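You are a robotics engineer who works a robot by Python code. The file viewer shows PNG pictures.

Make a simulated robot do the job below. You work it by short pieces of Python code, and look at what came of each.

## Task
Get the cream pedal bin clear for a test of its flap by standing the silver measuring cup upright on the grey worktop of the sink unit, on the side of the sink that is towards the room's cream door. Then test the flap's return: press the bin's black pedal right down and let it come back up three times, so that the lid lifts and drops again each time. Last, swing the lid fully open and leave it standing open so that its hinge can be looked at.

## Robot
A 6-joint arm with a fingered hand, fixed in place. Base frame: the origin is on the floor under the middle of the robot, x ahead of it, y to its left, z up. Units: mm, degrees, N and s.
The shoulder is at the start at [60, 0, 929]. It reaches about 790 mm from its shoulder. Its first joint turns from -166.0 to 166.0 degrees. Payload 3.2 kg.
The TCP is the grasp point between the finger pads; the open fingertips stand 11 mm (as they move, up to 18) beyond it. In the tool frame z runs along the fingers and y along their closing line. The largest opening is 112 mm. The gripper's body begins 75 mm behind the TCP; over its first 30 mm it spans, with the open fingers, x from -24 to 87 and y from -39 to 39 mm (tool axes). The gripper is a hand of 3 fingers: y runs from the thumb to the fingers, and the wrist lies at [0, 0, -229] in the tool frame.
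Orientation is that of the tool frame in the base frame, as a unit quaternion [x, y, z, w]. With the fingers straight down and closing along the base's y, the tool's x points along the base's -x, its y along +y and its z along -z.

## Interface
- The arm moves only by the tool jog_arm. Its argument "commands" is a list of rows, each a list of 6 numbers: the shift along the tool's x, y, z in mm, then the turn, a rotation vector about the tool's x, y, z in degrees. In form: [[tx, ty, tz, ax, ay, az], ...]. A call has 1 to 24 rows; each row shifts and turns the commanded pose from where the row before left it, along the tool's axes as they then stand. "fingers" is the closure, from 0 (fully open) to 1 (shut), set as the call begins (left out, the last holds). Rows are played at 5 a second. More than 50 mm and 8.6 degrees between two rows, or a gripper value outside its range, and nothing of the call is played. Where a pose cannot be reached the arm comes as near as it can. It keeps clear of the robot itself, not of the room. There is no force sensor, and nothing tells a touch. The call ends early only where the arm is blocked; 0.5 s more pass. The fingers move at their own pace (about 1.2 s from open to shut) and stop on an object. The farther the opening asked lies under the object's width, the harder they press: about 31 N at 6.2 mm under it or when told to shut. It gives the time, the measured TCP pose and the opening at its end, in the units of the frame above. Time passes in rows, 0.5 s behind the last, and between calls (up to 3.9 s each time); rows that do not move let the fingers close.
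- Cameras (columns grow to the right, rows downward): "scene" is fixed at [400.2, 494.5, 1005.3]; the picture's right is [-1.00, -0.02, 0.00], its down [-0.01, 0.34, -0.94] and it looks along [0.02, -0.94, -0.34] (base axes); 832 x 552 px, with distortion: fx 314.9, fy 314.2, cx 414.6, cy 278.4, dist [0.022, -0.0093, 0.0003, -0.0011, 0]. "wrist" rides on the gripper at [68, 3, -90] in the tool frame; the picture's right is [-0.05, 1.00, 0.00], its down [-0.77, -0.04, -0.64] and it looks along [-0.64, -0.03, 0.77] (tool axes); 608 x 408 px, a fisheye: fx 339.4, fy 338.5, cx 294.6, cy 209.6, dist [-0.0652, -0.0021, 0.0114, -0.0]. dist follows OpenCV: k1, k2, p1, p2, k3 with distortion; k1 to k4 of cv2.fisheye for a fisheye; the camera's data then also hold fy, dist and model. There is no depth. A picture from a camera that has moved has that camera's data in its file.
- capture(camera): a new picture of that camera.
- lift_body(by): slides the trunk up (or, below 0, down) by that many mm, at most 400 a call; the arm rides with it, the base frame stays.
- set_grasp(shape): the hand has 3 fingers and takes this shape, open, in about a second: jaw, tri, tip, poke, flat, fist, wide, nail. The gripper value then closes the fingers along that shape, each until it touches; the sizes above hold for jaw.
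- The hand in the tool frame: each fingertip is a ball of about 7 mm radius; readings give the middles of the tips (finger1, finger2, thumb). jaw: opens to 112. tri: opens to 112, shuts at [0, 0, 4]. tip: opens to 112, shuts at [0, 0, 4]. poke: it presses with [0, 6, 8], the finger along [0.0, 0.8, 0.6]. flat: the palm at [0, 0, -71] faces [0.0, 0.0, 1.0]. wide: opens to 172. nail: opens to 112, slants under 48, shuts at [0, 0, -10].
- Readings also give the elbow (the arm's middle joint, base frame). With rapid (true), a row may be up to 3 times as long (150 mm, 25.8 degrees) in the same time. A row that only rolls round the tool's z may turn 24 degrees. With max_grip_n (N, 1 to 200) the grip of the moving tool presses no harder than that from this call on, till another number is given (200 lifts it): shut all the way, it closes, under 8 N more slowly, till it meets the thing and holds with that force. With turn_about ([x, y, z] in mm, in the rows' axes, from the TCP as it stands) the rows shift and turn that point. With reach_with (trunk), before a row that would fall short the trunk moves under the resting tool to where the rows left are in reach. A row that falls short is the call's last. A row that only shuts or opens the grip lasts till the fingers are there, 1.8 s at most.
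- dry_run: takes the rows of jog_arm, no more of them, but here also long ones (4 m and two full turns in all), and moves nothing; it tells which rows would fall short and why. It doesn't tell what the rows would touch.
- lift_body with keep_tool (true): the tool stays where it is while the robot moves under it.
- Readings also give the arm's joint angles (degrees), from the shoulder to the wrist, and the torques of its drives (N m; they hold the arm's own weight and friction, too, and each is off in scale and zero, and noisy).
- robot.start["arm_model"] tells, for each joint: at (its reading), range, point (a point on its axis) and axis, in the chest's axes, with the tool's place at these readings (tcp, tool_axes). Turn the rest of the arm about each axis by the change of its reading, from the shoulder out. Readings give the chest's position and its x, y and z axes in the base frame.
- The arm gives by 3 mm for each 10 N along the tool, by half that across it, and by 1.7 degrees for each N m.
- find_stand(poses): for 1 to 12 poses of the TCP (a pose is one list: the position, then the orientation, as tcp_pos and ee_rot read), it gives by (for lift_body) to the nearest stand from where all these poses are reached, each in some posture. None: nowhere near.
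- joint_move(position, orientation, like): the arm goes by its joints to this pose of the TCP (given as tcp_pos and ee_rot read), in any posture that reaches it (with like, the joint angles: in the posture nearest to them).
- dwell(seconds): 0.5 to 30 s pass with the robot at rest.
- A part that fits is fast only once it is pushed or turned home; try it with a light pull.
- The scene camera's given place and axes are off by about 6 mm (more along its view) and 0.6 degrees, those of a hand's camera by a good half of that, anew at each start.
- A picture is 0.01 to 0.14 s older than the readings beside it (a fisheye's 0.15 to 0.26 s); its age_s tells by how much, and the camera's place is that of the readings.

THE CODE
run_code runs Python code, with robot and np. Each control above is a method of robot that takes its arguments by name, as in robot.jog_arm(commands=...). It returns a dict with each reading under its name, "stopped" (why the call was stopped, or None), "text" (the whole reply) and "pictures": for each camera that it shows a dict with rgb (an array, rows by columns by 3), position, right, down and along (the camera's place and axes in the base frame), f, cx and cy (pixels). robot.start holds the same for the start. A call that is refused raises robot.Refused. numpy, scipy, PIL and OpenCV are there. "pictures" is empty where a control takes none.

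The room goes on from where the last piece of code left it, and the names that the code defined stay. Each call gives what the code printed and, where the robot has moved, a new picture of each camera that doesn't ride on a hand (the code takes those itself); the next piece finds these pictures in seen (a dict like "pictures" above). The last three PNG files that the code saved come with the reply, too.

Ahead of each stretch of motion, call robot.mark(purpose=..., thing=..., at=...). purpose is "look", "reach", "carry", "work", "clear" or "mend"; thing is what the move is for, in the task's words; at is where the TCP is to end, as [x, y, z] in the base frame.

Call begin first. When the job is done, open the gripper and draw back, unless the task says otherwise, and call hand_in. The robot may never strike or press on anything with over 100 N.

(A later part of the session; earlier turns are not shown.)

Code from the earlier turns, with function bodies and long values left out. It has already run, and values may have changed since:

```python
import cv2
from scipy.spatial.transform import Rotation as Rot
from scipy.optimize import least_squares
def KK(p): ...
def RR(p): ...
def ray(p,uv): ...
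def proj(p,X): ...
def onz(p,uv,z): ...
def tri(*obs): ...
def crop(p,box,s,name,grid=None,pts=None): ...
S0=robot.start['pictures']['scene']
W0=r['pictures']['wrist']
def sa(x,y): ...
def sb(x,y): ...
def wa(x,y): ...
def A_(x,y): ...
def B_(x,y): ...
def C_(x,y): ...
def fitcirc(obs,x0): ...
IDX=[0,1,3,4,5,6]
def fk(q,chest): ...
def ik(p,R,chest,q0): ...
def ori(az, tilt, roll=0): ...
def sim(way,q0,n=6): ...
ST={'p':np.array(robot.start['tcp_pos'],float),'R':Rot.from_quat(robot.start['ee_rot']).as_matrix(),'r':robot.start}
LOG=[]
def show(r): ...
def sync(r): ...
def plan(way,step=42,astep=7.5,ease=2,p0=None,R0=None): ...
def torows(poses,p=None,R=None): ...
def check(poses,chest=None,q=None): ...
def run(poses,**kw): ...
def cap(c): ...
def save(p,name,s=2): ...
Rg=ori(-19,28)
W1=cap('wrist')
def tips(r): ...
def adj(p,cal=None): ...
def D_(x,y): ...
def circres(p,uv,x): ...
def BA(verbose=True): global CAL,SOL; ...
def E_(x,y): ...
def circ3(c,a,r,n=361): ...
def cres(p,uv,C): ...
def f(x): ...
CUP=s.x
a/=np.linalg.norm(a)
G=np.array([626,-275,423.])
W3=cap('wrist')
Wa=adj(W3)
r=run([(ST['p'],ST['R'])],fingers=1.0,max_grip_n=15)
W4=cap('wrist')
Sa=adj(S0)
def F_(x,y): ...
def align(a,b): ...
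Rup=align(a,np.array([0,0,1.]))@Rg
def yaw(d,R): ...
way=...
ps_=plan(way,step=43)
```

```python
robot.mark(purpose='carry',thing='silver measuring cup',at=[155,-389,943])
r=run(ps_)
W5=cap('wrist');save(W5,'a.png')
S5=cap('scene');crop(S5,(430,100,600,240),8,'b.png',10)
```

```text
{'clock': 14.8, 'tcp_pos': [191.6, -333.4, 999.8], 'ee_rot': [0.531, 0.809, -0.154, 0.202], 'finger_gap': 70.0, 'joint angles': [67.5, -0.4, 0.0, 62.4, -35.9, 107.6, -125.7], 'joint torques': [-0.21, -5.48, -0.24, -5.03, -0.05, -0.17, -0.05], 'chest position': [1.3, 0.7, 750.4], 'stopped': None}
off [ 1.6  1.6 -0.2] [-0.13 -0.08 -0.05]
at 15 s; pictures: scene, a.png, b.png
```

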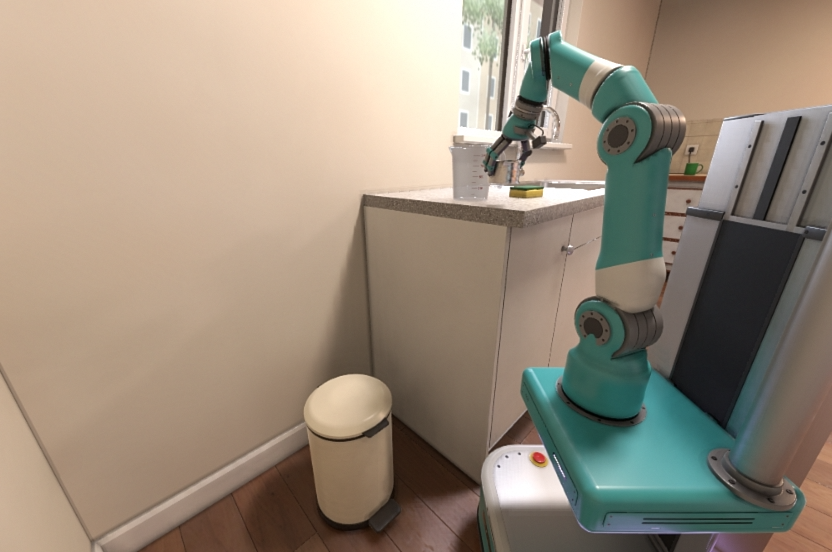

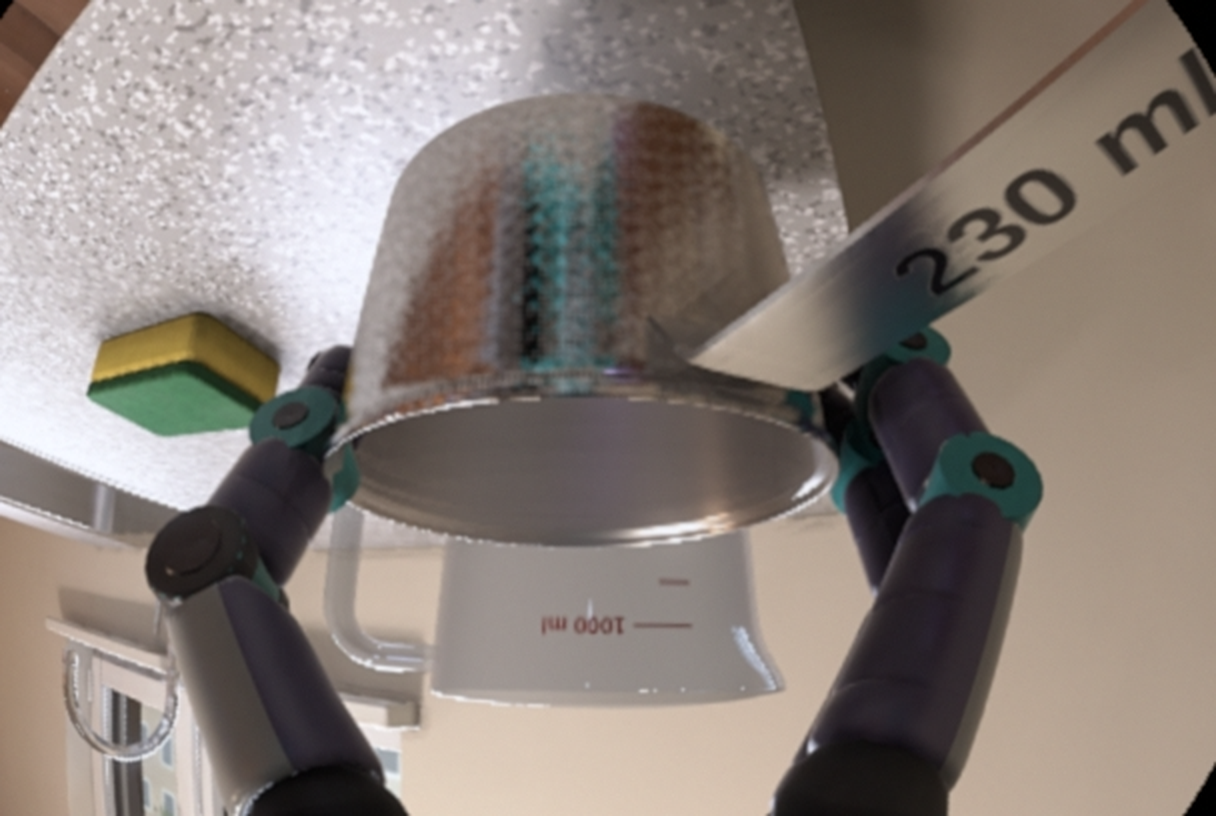

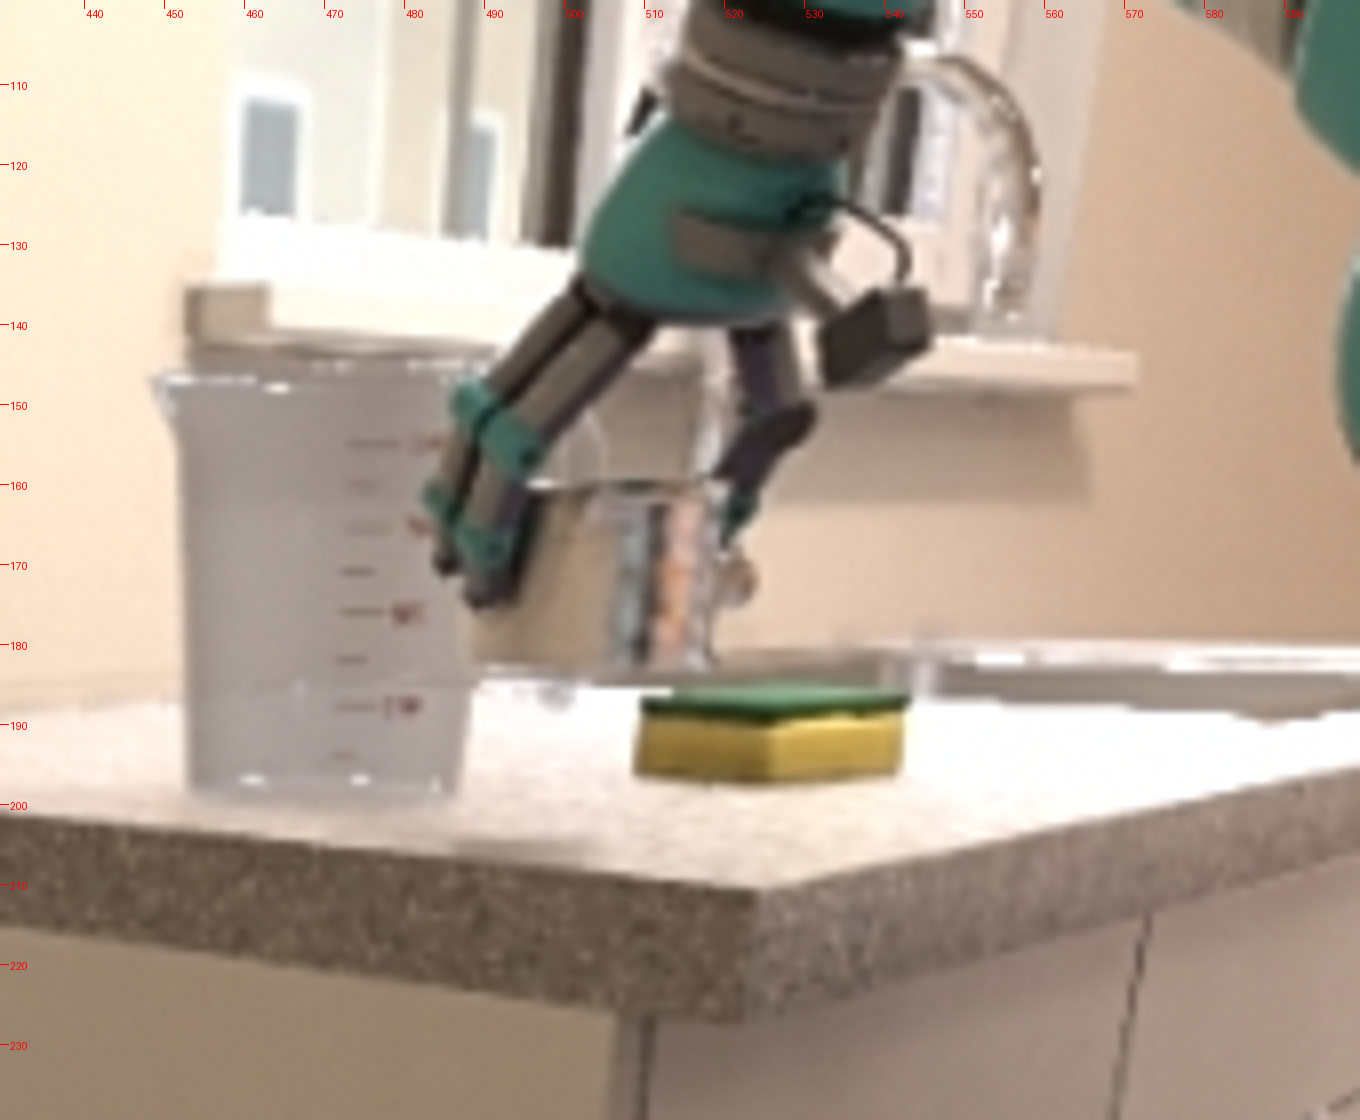

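```python
R5=LOG[-1]
def H_(x,y): return (430+x/8-.5,100+y/8-.5)
W5a=adj(W5)
print('sponge bottom near corner',tri((Sa,F_(605,546)),(W5a,wa(200,313))))
print('sponge bottom L',tri((Sa,F_(485,538)),(W5a,wa(278,366))))
print('sponge bottom R',tri((Sa,F_(718,538)),(W5a,wa(101,345))))
print('jug spout',tri((Sa,F_(62,188)),(W5a,wa(786,690))))
print('jug handle top',tri((Sa,F_(445,220)),(W5a,wa(345,655))))
print('jug handle low',tri((Sa,F_(430,440)),(W5a,wa(345,510))))
for z in (905,910,915):
    print(z,'side x+y',[np.round(onz(W5a,wa(*q),z)[:2].sum(),1) for q in [(792,0),(822,110),(848,225)]],'front x-y',[np.round(onz(W5a,wa(*q),z)[:2]@[1,-1],1) for q in [(0,128),(35,72),(92,0)]],
      'scene front',[np.round(onz(Sa,q,z)[:2]@[1,-1],1) for q in [F_(595,638),F_(1000,535)]],'scene side',[np.round(onz(Sa,q,z)[:2].sum(),1) for q in [F_(595,638),F_(0,580)]])
rim5=[wa(*q) for q in [(327,458),(360,425),(450,400),(560,389),(700,399),(800,428),(838,465),(800,505),(700,537),(600,546),(480,539),(380,508)]]
foot5=[wa(*q) for q in [(398,180),(440,135),(510,101),(580,92),(660,104),(720,132)]]
def f(x):
    a=np.array([x[3],x[4],1]);a/=np.linalg.norm(a)
    return np.r_[cres(W5,rim5,circ3(x[:3],a,CUP[5])),cres(W5,foot5,circ3(x[:3]-a*CUP[6],a,CUP[7]))]
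s=least_squares(f,np.r_[np.array(R5['tcp_pos'])+[0,0,17],0,0]);print(np.round(s.x,3).tolist(),np.round(s.fun,1),s.x[:3]-R5['tcp_pos']);C5=s.x
a5=np.array([C5[3],C5[4],1]);a5/=np.linalg.norm(a5)
pts=np.r_[circ3(C5[:3],a5,CUP[5],60),circ3(C5[:3]-a5*CUP[6],a5,CUP[7],60)]
crop(W5a,(140,20,450,300),4,'a.png',20,pts)
crop(adj(S5),(470,140,550,220),12,'b.png',10,np.r_[pts[::3],tips(R5)])
```

```text
sponge bottom near corner (array([  75.8 , -493.89,  916.33]), [1.1, 1.1])
sponge bottom L (array([ 111.46, -544.1 ,  914.84]), [1.3, 1.3])
sponge bottom R (array([   5.15, -549.88,  914.66]), [0.1, 0.1])
jug spout (array([ 318.66, -449.43, 1056.37]), [1.0, 1.0])
jug handle top (array([ 158.52, -484.28, 1046.21]), [0.6, 0.6])
jug handle low (array([ 146.93, -551.85,  967.72]), [12.2, 12.2])
905 side x+y [np.float64(-69.8), np.float64(-69.8), np.float64(-68.8)] front x-y [np.float64(393.2), np.float64(392.6), np.float64(393.6)] scene front [np.float64(424.5), np.float64(489.6)] scene side [np.float64(-133.9), np.float64(-126.4)]
910 side x+y [np.float64(-70.1), np.float64(-70.2), np.float64(-69.2)] front x-y [np.float64(393.3), np.float64(392.7), np.float64(393.7)] scene front [np.float64(399.0), np.float64(460.8)] scene side [np.float64(-83.0), np.float64(-75.9)]
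915 side x+y [np.float64(-70.5), np.float64(-70.5), np.float64(-69.6)] front x-y [np.float64(393.3), np.float64(392.7), np.float64(393.7)] scene front [np.float64(373.4), np.float64(432.0)] scene side [np.float64(-32.1), np.float64(-25.3)]
[191.853, -332.509, 1016.841, 0.004, 0.023] [-0.  -0.   0.5 -0.3  0.1  0.4 -0.8  0.9 -0.4 -0.6 -0.9  1.7 -0.4  0.4
 -0.6 -0.5  0.2  0.8] [ 0.25  0.89 17.04]
at 15 s; pictures: a.png, b.png
```

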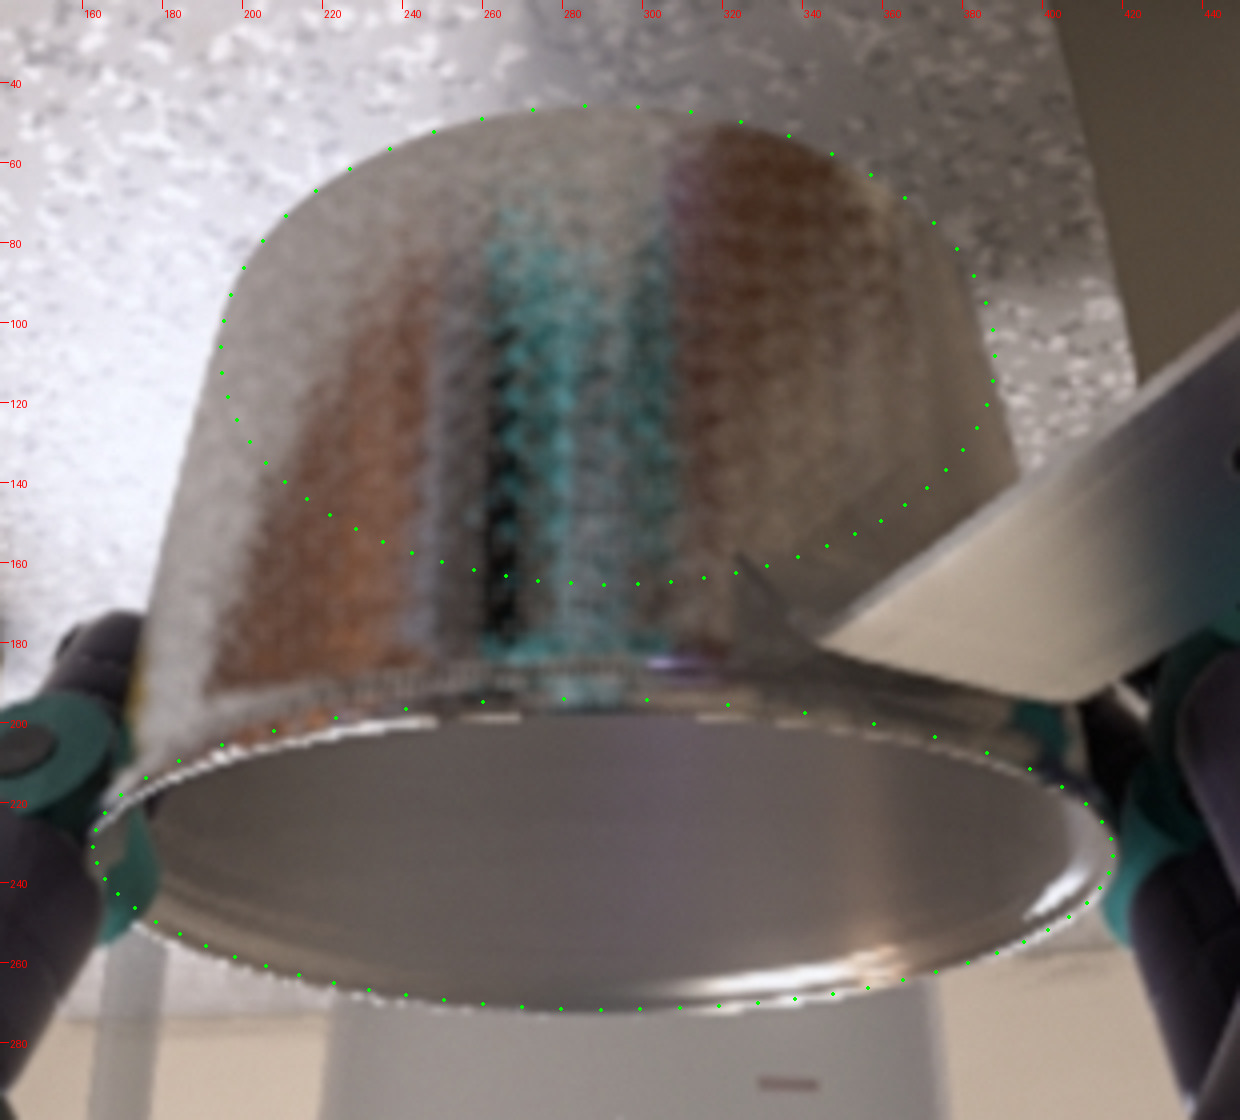

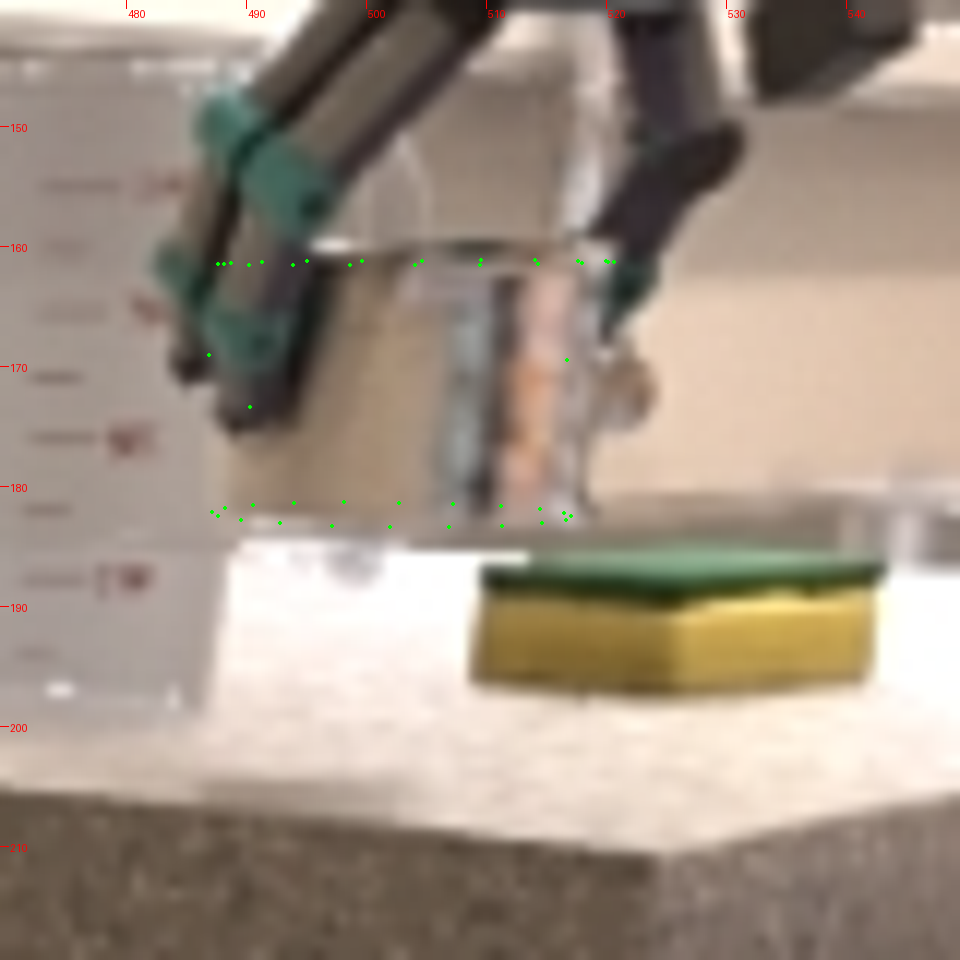

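```python
Rpl=align(a5,np.array([0,0,1.]))@ST['R']
robot.mark(purpose='carry',thing='silver measuring cup',at=[148,-368,943])
r=run(plan([([155,-362,978],Rpl),([148,-368,954],Rpl)],step=22));R6=r
W6=cap('wrist');save(W6,'a.png');W6a=adj(W6)
def ortho(p,z,xs,ys):
    X,Y=np.meshgrid(xs,ys);uv=proj(p,np.c_[X.ravel(),Y.ravel(),np.full(X.size,z)]).astype(np.float32)
    g=cv2.cvtColor(p['rgb'],cv2.COLOR_RGB2GRAY).astype(np.float32)
    u=uv[:,0].reshape(X.shape);v=uv[:,1].reshape(X.shape)
    m=(u>25)&(u<190)&(v>8)&(v<150)
    im=cv2.remap(g,u,v,cv2.INTER_LINEAR);return cv2.GaussianBlur(im,(0,0),1.)-cv2.GaussianBlur(im,(0,0),5),m
xs=np.arange(40,160,.7);ys=np.arange(-440,-300,.7)
for z in np.arange(904,918,1.):
    i1,m1=ortho(W5a,z,xs,ys);i2,m2=ortho(W6a,z,xs,ys);X,Y=np.meshgrid(xs,ys);m=m1&m2&(X-Y>400)
    best=max((np.corrcoef(i1[m],np.roll(i2,(dy,dx),(0,1))[m])[0,1],dx,dy) for dx in range(-3,4) for dy in range(-3,4))
    print(z,m.sum(),round(np.corrcoef(i1[m],i2[m])[0,1],2),np.round(best,2))
```

```text
{'clock': 16.4, 'tcp_pos': [149.8, -367.5, 953.1], 'ee_rot': [0.532, 0.811, -0.144, 0.197], 'finger_gap': 70.0, 'joint angles': [79.2, -0.6, 0.0, 73.7, -23.9, 94.6, -130.9], 'joint torques': [-0.62, -6.28, -0.25, -5.52, 0.03, -0.13, 0.04], 'chest position': [1.2, 0.7, 750.4], 'stopped': None}
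off [ 1.8  0.5 -0.9] [-0.18  0.03  0.12]
904.0 13045 0.57 [ 0.81 -2.    0.  ]
905.0 13061 0.64 [ 0.8 -2.   0. ]
906.0 13042 0.69 [ 0.82 -1.    0.  ]
907.0 12993 0.73 [ 0.82 -1.   -1.  ]
908.0 12925 0.74 [ 0.82 -1.   -1.  ]
909.0 12826 0.74 [ 0.81 -1.   -1.  ]
910.0 12702 0.72 [ 0.81  0.   -1.  ]
911.0 12559 0.68 [ 0.8  0.  -1. ]
912.0 12407 0.63 [ 0.76  0.   -1.  ]
913.0 12265 0.56 [ 0.73  0.   -2.  ]
914.0 12098 0.49 [ 0.7  1.  -2. ]
915.0 11928 0.42 [ 0.68  1.   -2.  ]
916.0 11751 0.36 [ 0.65  1.   -2.  ]
917.0 11569 0.3 [ 0.6  1.  -2. ]
at 16 s; pictures: scene, a.png
```

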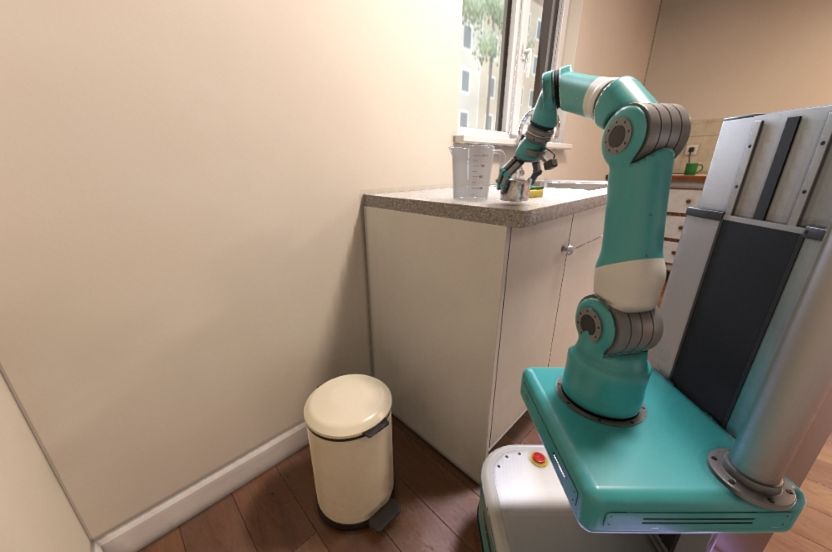

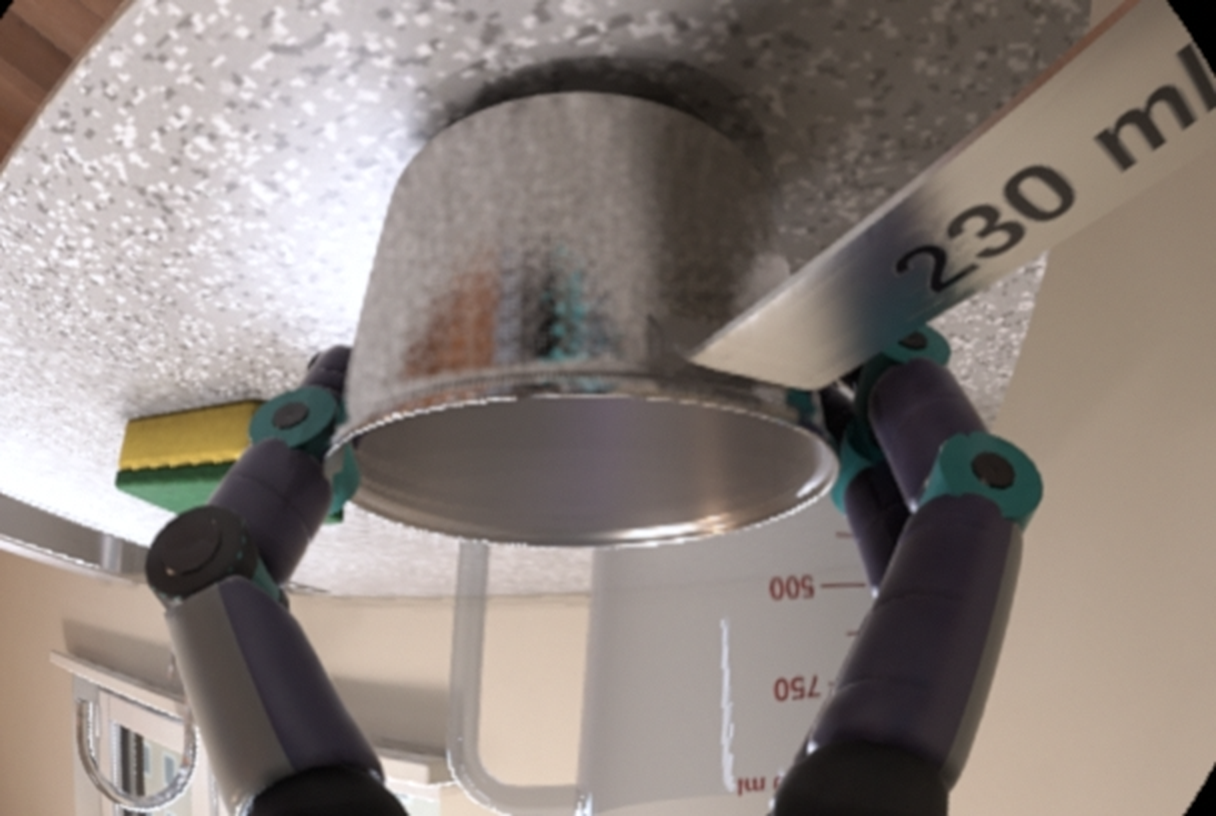

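```python
p=ST['p'].copy()
r=run([(p-[0,0,d],Rpl) for d in (4,7.5,10,11.8)]);R7=r
W7=cap('wrist');save(W7,'a.png')
crop(cap('scene'),(480,150,560,220),12,'b.png',10)
```

```text
{'clock': 17.3, 'tcp_pos': [149.2, -368.1, 944.2], 'ee_rot': [0.532, 0.811, -0.144, 0.197], 'finger_gap': 69.6, 'joint angles': [79.2, -1.4, 0.0, 77.0, -22.3, 91.3, -129.8], 'joint torques': [-0.11, -5.24, -0.22, -3.72, 0.03, 0.07, -0.04], 'chest position': [1.2, 0.8, 750.4], 'stopped': None}
off [ 1.2 -0.1  2. ] [-0.18  0.03  0.12]
at 17 s; pictures: scene, a.png, b.png
```

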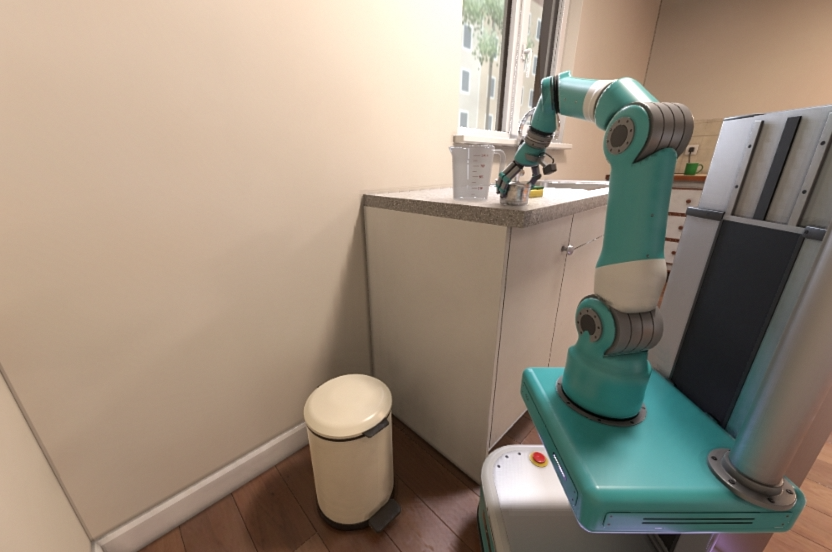

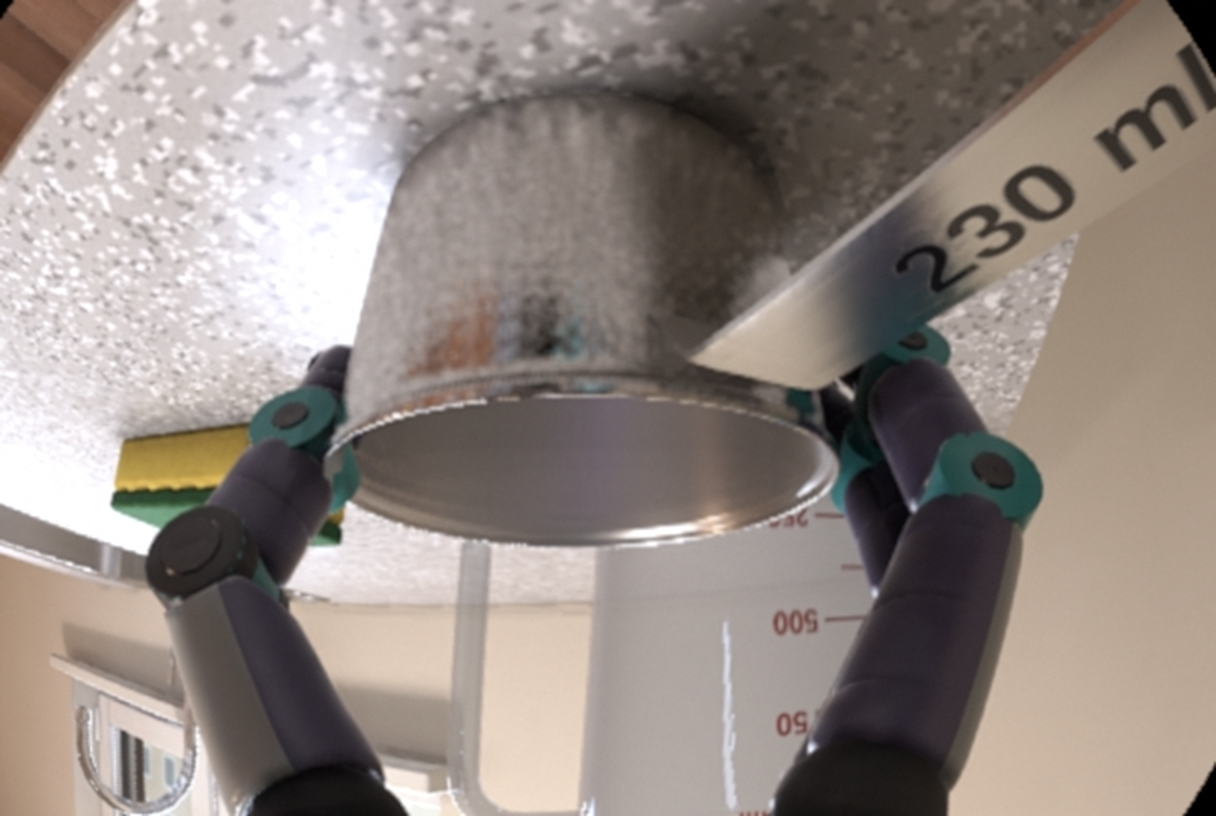

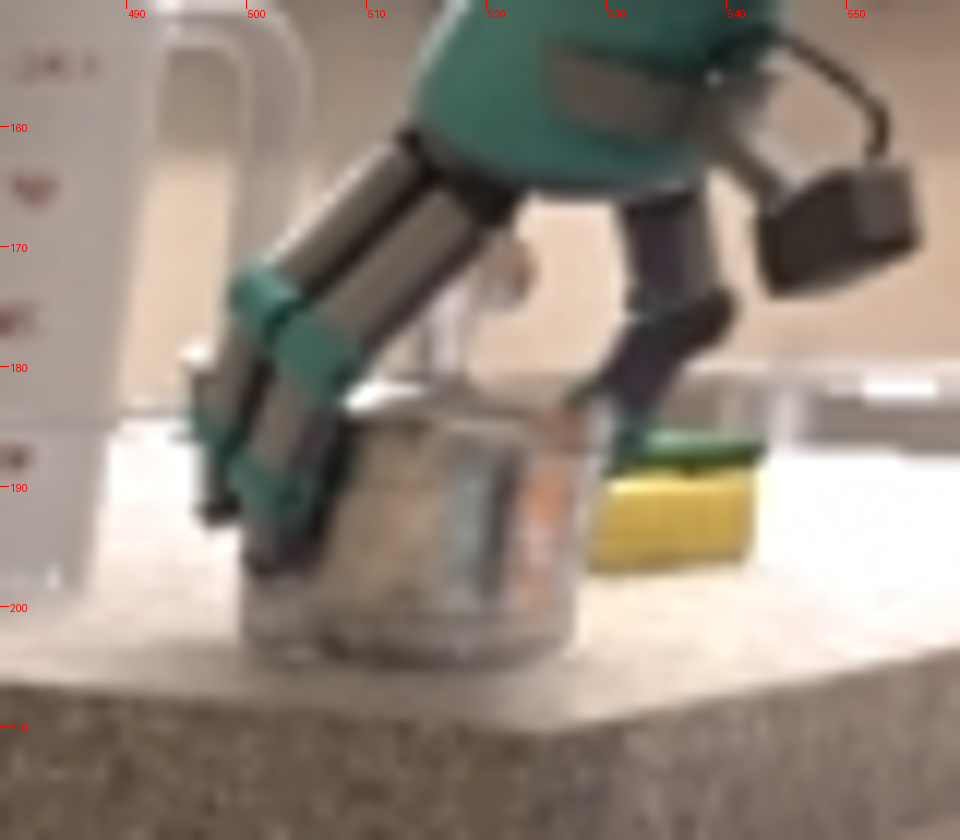

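```python
p=ST['p'].copy()
robot.mark(purpose='clear',thing='silver measuring cup',at=[150,-345,1025])
r=run([(p+[0,0,1.0],Rpl)]*1,fingers=0.0)
print(r['fingertips'])
if r['finger_gap']>100:
    r=run(plan([(p+[-3,8,45],Rpl),([150,-345,1020],Rpl)],step=30))
W8=cap('wrist');save(W8,'a.png')
crop(cap('scene'),(440,120,600,230),8,'b.png',10)
```

```text
{'clock': 18.0, 'tcp_pos': [148.1, -366.8, 942.8], 'ee_rot': [0.531, 0.811, -0.143, 0.197], 'finger_gap': 73.9, 'joint angles': [79.2, -1.4, 0.0, 77.2, -22.3, 91.2, -129.7], 'joint torques': [-0.72, -5.87, -0.24, -4.9, 0.06, -0.23, 0.03], 'chest position': [1.2, 0.7, 750.3], 'stopped': None}
off [ 0.1  1.2 -0.4] [-0.11 -0.01  0.23]
[[9.6, 43.5, 5.3], [-9.9, 44.1, 5.3], [0.2, -45.8, 3.1]]
at 18 s; pictures: scene, a.png, b.png
```

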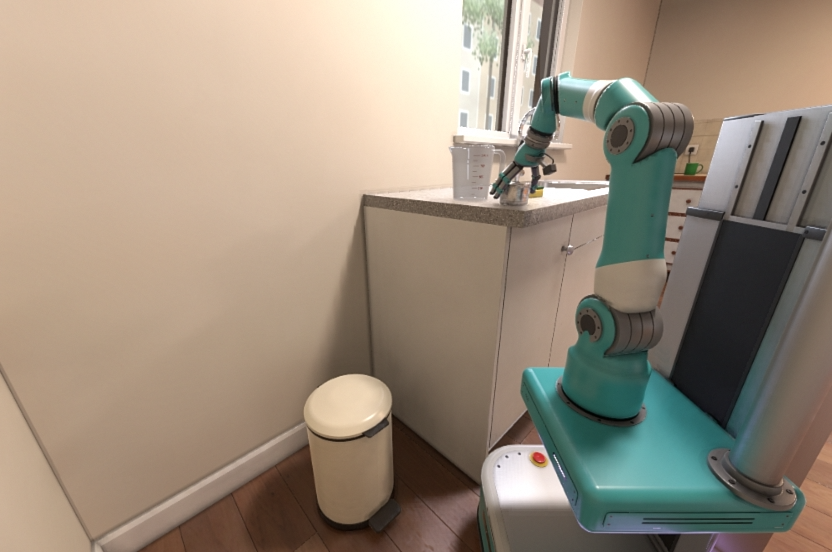

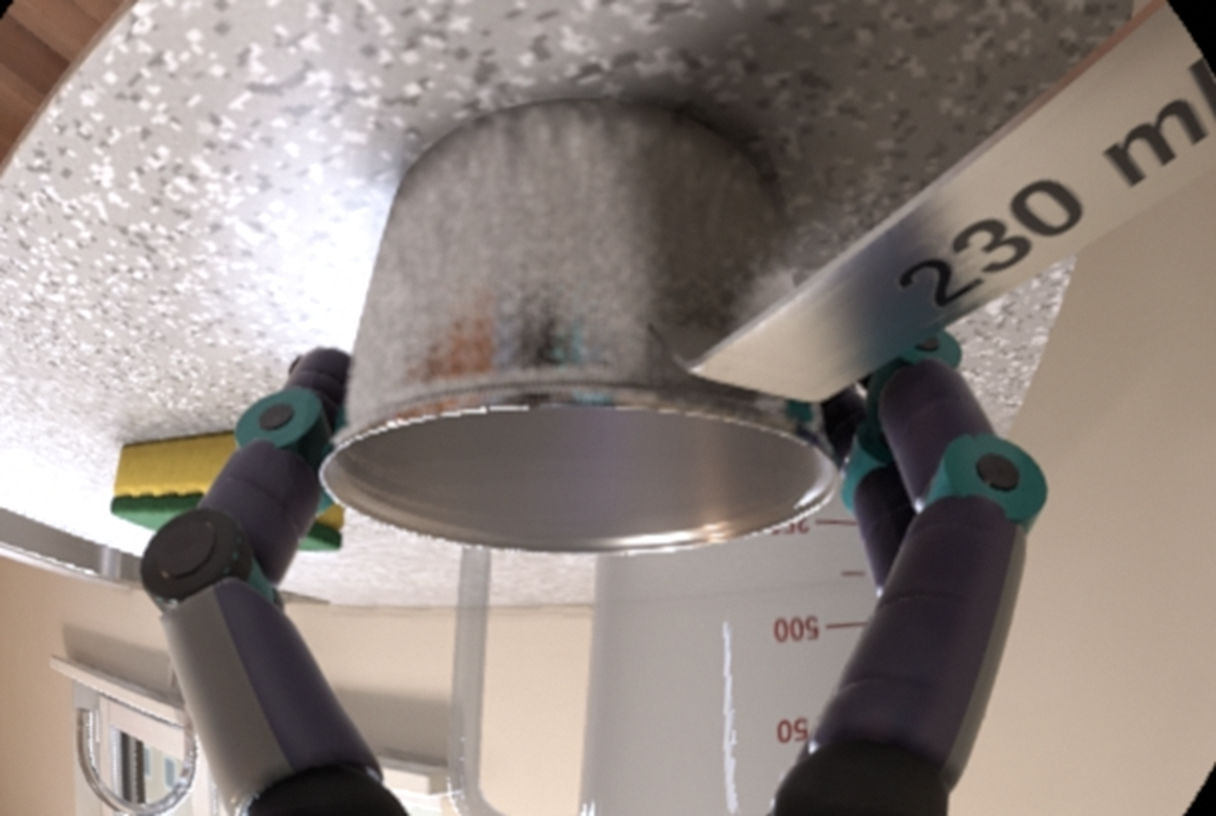

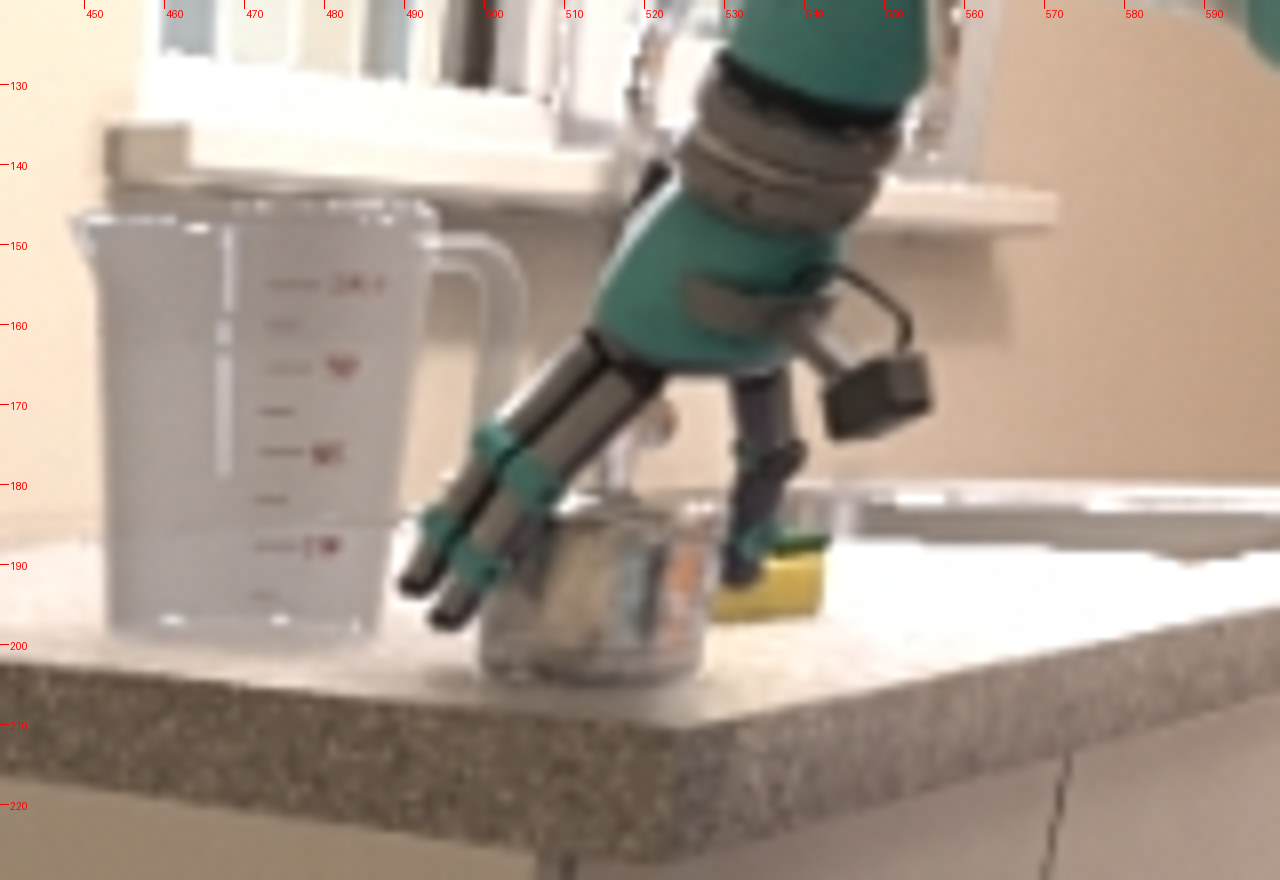

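```python
rr=robot.capture(camera='wrist');print(rr['text']);W8=rr['pictures']['wrist'];save(W8,'a.png')
def negbranch(p,R,ch,q0=(10,80,0,90,30,-25,-100)):
    return ik(np.array(p,float),R,ch,q0)
nd=np.array([-np.cos(np.radians(45.5)),np.sin(np.radians(45.5)),0]);up=np.array([0,0,1.])
BC=np.array([603,-251,0.])
for ch in (540,570):
    Rp=ori(-42,27);q=(10,80,0,90,30,-25,-100)
    seq=[('pre',BC+nd*158+up*55-Rp[:,2]*100,Rp),('ped',BC+nd*158+up*55,Rp),('down',BC+nd*158+up*20,Rp),('up',BC+nd*200+up*200,ori(-42,55)),('pretab',BC+nd*170+up*325,ori(-40,78)),('tab',BC+nd*135+up*330,ori(-40,78))]
    Hh=BC-nd*128+up*352
    for ph in (20,40,60,80,95,105):
        seq.append((str(ph),Hh+255*(nd*np.cos(np.radians(ph))+up*np.sin(np.radians(ph))),ori(-40+ph*.1,80)))
    for n,p,R in seq:
        q,e=ik(p,R,ch,q);pts=fk(q,ch)[2];print(ch,n,np.round(p),np.round(q[IDX]),round(e,1),np.round(pts[3]),np.round(pts[5]))
way=[(ST['p']+[-3,8,45],Rpl),([165,-335,1020],Rpl),([280,-240,1020],ori(-45,26)),([390,-140,900],ori(-24,24)),([440,-75,560],ori(-14,22))]
ps_=plan(way,step=45);print(len(ps_));qq=check(ps_)
```

```text
taken
540 pre [ 459. -108.  144.] [  7.  70. 110.  43. -31. -82.] 0.0 [347. -34. 609.] [381. -38. 348.]
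540 ped [ 492. -138.   55.] [ 11.  88.  85.  46. -25. -94.] 0.0 [351. -56. 514.] [415. -69. 259.]
540 down [ 492. -138.   20.] [ 11.  96.  76.  48. -24. -96.] 0.0 [346. -55. 478.] [415. -69. 224.]
540 up [ 463. -108.  200.] [ -4.  73. 120.  62. -77. -58.] 0.0 [352.  19. 593.] [324.  17. 331.]
540 pretab [ 484. -130.  325.] [  -3.   65.  129.   76. -107.  -47.] 0.0 [342.  16. 634.] [312.  14. 373.]
540 tab [ 508. -155.  330.] [   2.   64.  124.   69. -102.  -54.] 0.0 [340. -11. 641.] [337. -11. 378.]
540 20 [ 525. -171.  439.] [  6.  43. 131.  58. -89. -68.] 0.0 [284. -25. 735.] [347. -33. 479.]
540 40 [ 556. -203.  516.] [ 13.  31. 124.  46. -67. -83.] 0.0 [235. -39. 778.] [374. -71. 556.]
540 60 [ 603. -251.  573.] [ 19.  30. 108.  35. -45. -94.] 0.0 [225. -58. 781.] [ 417. -125.  613.]
540 80 [ 662. -311.  603.] [  25.   39.   82.   25.  -26. -100.] 0.0 [252. -90. 749.] [ 471. -191.  643.]
540 95 [ 708. -358.  606.] [  28.   53.   55.   19.   -9. -104.] 0.0 [ 286. -121.  692.] [ 514. -244.  646.]
540 105 [ 739. -389.  598.] [ 30.  74.  14.  -1.  14. -96.] 4.5 [ 314. -147.  591.] [ 539. -276.  635.]
570 pre [ 459. -108.  144.] [  7.  76. 105.  42. -32. -80.] 0.0 [353. -35. 610.] [381. -38. 348.]
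570 ped [ 492. -138.   55.] [ 11.  95.  78.  48. -24. -96.] 0.0 [347. -56. 513.] [415. -69. 259.]
570 down [ 492. -138.   20.] [  11.  102.   68.   52.  -22. -101.] 0.0 [337. -54. 475.] [415. -69. 224.]
570 up [ 463. -108.  200.] [ -4.  79. 115.  62. -78. -57.] 0.0 [356.  19. 593.] [324.  17. 331.]
570 pretab [ 484. -130.  325.] [  -3.   71.  125.   77. -109.  -44.] 0.0 [350.  16. 633.] [312.  14. 373.]
570 tab [ 508. -155.  330.] [   2.   70.  120.   69. -104.  -51.] 0.0 [349. -11. 641.] [337. -11. 378.]
570 20 [ 525. -171.  439.] [  6.  49. 129.  60. -93. -63.] 0.0 [304. -28. 739.] [347. -33. 479.]
570 40 [ 556. -203.  516.] [ 13.  36. 124.  46. -73. -78.] 0.0 [256. -44. 790.] [374. -71. 556.]
570 60 [ 603. -251.  573.] [ 19.  33. 109.  34. -51. -89.] 0.0 [240. -63. 798.] [ 417. -125.  613.]
570 80 [ 662. -311.  603.] [ 25.  42.  84.  23. -31. -95.] 0.0 [261. -94. 769.] [ 471. -191.  643.]
570 95 [ 708. -358.  606.] [ 28.  55.  58.  14. -14. -96.] 0.0 [ 290. -123.  713.] [ 514. -244.  646.]
570 105 [ 739. -389.  598.] [ 30.  77.  14.   0.  11. -96.] 0.4 [ 316. -148.  606.] [ 543. -278.  638.]
20
[ 146. -367.  958.] [  80.   -0.   72.  -24.   96. -132.] 0.0 el [  66.  -32. 1046.] wr [ 108. -266. 1160.]
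[ 145. -361.  986.] [  80.    2.   63.  -29.  106. -136.] 0.0 el [  68.  -42. 1045.] wr [ 107. -260. 1188.]
[ 162. -339. 1019.] [  75.    3.   52.  -38.  120. -138.] 0.0 el [  73.  -49. 1044.] wr [ 124. -238. 1221.]
[ 193. -309. 1020.] [  68.    0.   55.  -39.  121. -138.] 0.0 el [  73.  -34. 1046.] wr [ 145. -215. 1223.]
[ 228. -281. 1020.] [  61.   -1.   56.  -40.  122. -137.] 0.0 el [  75.  -26. 1047.] wr [ 170. -196. 1224.]
[ 263. -254. 1020.] [  53.   -1.   55.  -41.  123. -136.] 0.0 el [  78.  -24. 1047.] wr [ 196. -178. 1225.]
[ 296. -226. 1017.] [  44.   -0.   56.  -42.  123. -134.] 0.0 el [  83.  -22. 1046.] wr [ 223. -159. 1223.]
[ 326. -200.  998.] [  37.   -2.   63.  -39.  115. -127.] 0.0 el [  79.  -14. 1047.] wr [ 249. -140. 1204.]
[ 351. -177.  970.] [  30.   -4.   71.  -35.  106. -121.] 0.0 el [  73.   -8. 1048.] wr [ 271. -124. 1177.]
[ 373. -157.  937.] [  26.   -4.   80.  -30.   96. -116.] 0.0 el [  70.   -5. 1048.] wr [ 290. -111. 1145.]
[ 390. -140.  900.] [  23.   -5.   89.  -25.   86. -113.] 0.0 el [  68.   -4. 1048.] wr [ 305. -102. 1109.]
[ 402. -126.  860.] [  19.   -5.   97.  -22.   75. -107.] 0.0 el [  69.   -3. 1048.] wr [ 317.  -90. 1070.]
[ 412. -113.  819.] [  17.   -3.  105.  -20.   65. -102.] 0.0 el [  76.   -5. 1048.] wr [ 327.  -80. 1029.]
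[ 421. -101.  778.] [ 14.  -1. 111. -17.  54. -97.] 0.0 el [  87.   -7. 1047.] wr [336. -71. 988.]
[428. -92. 735.] [ 13.   2. 117. -15.  44. -93.] 0.0 el [ 105.  -10. 1044.] wr [343. -63. 946.]
[433. -85. 692.] [ 11.   7. 122. -13.  33. -89.] 0.0 el [ 128.  -14. 1040.] wr [349. -58. 903.]
[437. -79. 648.] [ 11.  13. 125. -12.  23. -85.] 0.0 el [ 157.  -18. 1031.] wr [353. -55. 859.]
[439. -76. 604.] [ 10.  20. 128. -13.  12. -79.] 0.0 el [ 189.  -23. 1018.] wr [356. -53. 816.]
[440. -75. 575.] [ 10.  25. 129. -20.   6. -69.] 0.0 el [ 212.  -27. 1005.] wr [357. -54. 787.]
[440. -75. 560.] [ 10.  27. 129. -38.   3. -49.] 0.0 el [223. -30. 998.] wr [357. -54. 772.]
at 18 s; pictures: a.png
```

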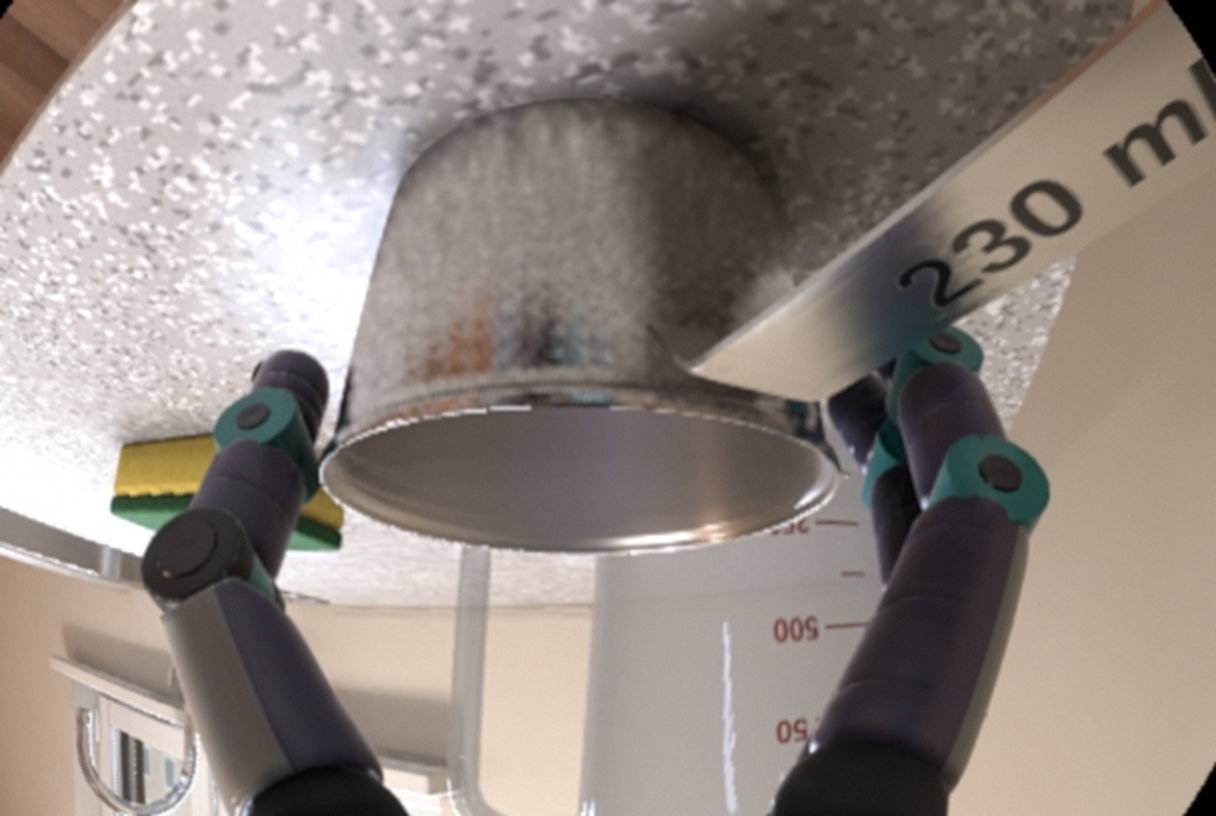

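```python
robot.mark(purpose='clear',thing='silver measuring cup',at=[170,-332,1020])
r=run(plan([(ST['p']+[-3,6,42],Rpl),([170,-332,1020],Rpl)],step=32,ease=1))
W9=cap('wrist');save(W9,'a.png')
crop(cap('scene'),(440,120,600,230),8,'b.png',10)
ps_=plan([([280,-240,1020],ori(-45,26)),([390,-140,900],ori(-24,24)),([440,-75,620],ori(-14,22))],step=45);print(len(ps_))
q1,e=ik(ps_[-1][0],ps_[-1][1],750.4,[10,20,0,128,-13,12,-79]);print(q1)
Rp=ori(-43,27);PED=BC+nd*158+up*55;P2=PED-Rp[:,2]*100
q2,e=ik(P2,Rp,560,[7,74,0,106,42,-32,-80]);print(q2,P2)
for s in np.linspace(0,1,9):
    p,R,pts=fk(q1*(1-s)+q2*s,560);print(np.round(p),'r',round(np.linalg.norm((p-BC)[:2])),np.round(R[:,2],2),'wrist',np.round(pts[5]),'cam',np.round(p+R@[80,0,-85]))
```

```text
{'clock': 19.9, 'tcp_pos': [169.9, -330.7, 1020.4], 'ee_rot': [0.532, 0.811, -0.145, 0.195], 'finger_gap': 110.8, 'joint angles': [72.5, 2.4, 0.0, 52.7, -39.1, 119.3, -136.0], 'joint torques': [-0.02, -5.66, -0.25, -4.52, 0.15, -0.09, -0.07], 'chest position': [1.2, 0.7, 750.3], 'stopped': None}
off [-0.1  1.3  0.4] [-0.15  0.28  0.06]
17
[ 10.37  17.25   0.   126.54  -9.66  16.54 -85.45]
[  6.45  73.91   0.   106.6   44.04 -31.76 -81.23] [ 459.05 -107.34  144.1 ]
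[440. -75. 430.] r 240 [ 0.36 -0.09 -0.93] wrist [357. -54. 642.] cam [337. -49. 478.]
[460. -70. 400.] r 231 [ 0.38 -0.07 -0.92] wrist [374. -55. 611.] cam [358. -41. 448.]
[477. -68. 367.] r 223 [ 0.39 -0.06 -0.92] wrist [388. -54. 577.] cam [375. -35. 415.]
[489. -68. 333.] r 216 [ 0.4  -0.07 -0.92] wrist [398. -53. 542.] cam [389. -30. 379.]
[495. -71. 296.] r 209 [ 0.4  -0.09 -0.91] wrist [404. -51. 505.] cam [398. -27. 342.]
[496. -77. 258.] r 204 [ 0.4  -0.13 -0.91] wrist [405. -48. 466.] cam [402. -25. 303.]
[491. -85. 220.] r 200 [ 0.39 -0.18 -0.91] wrist [403. -45. 427.] cam [400. -26. 263.]
[478. -96. 181.] r 199 [ 0.36 -0.24 -0.9 ] wrist [395. -41. 387.] cam [393. -28. 223.]
[ 459. -107.  144.] r 203 [ 0.33 -0.31 -0.89] wrist [383. -37. 348.] cam [379. -32. 184.]
at 20 s; pictures: scene, a.png, b.png
```

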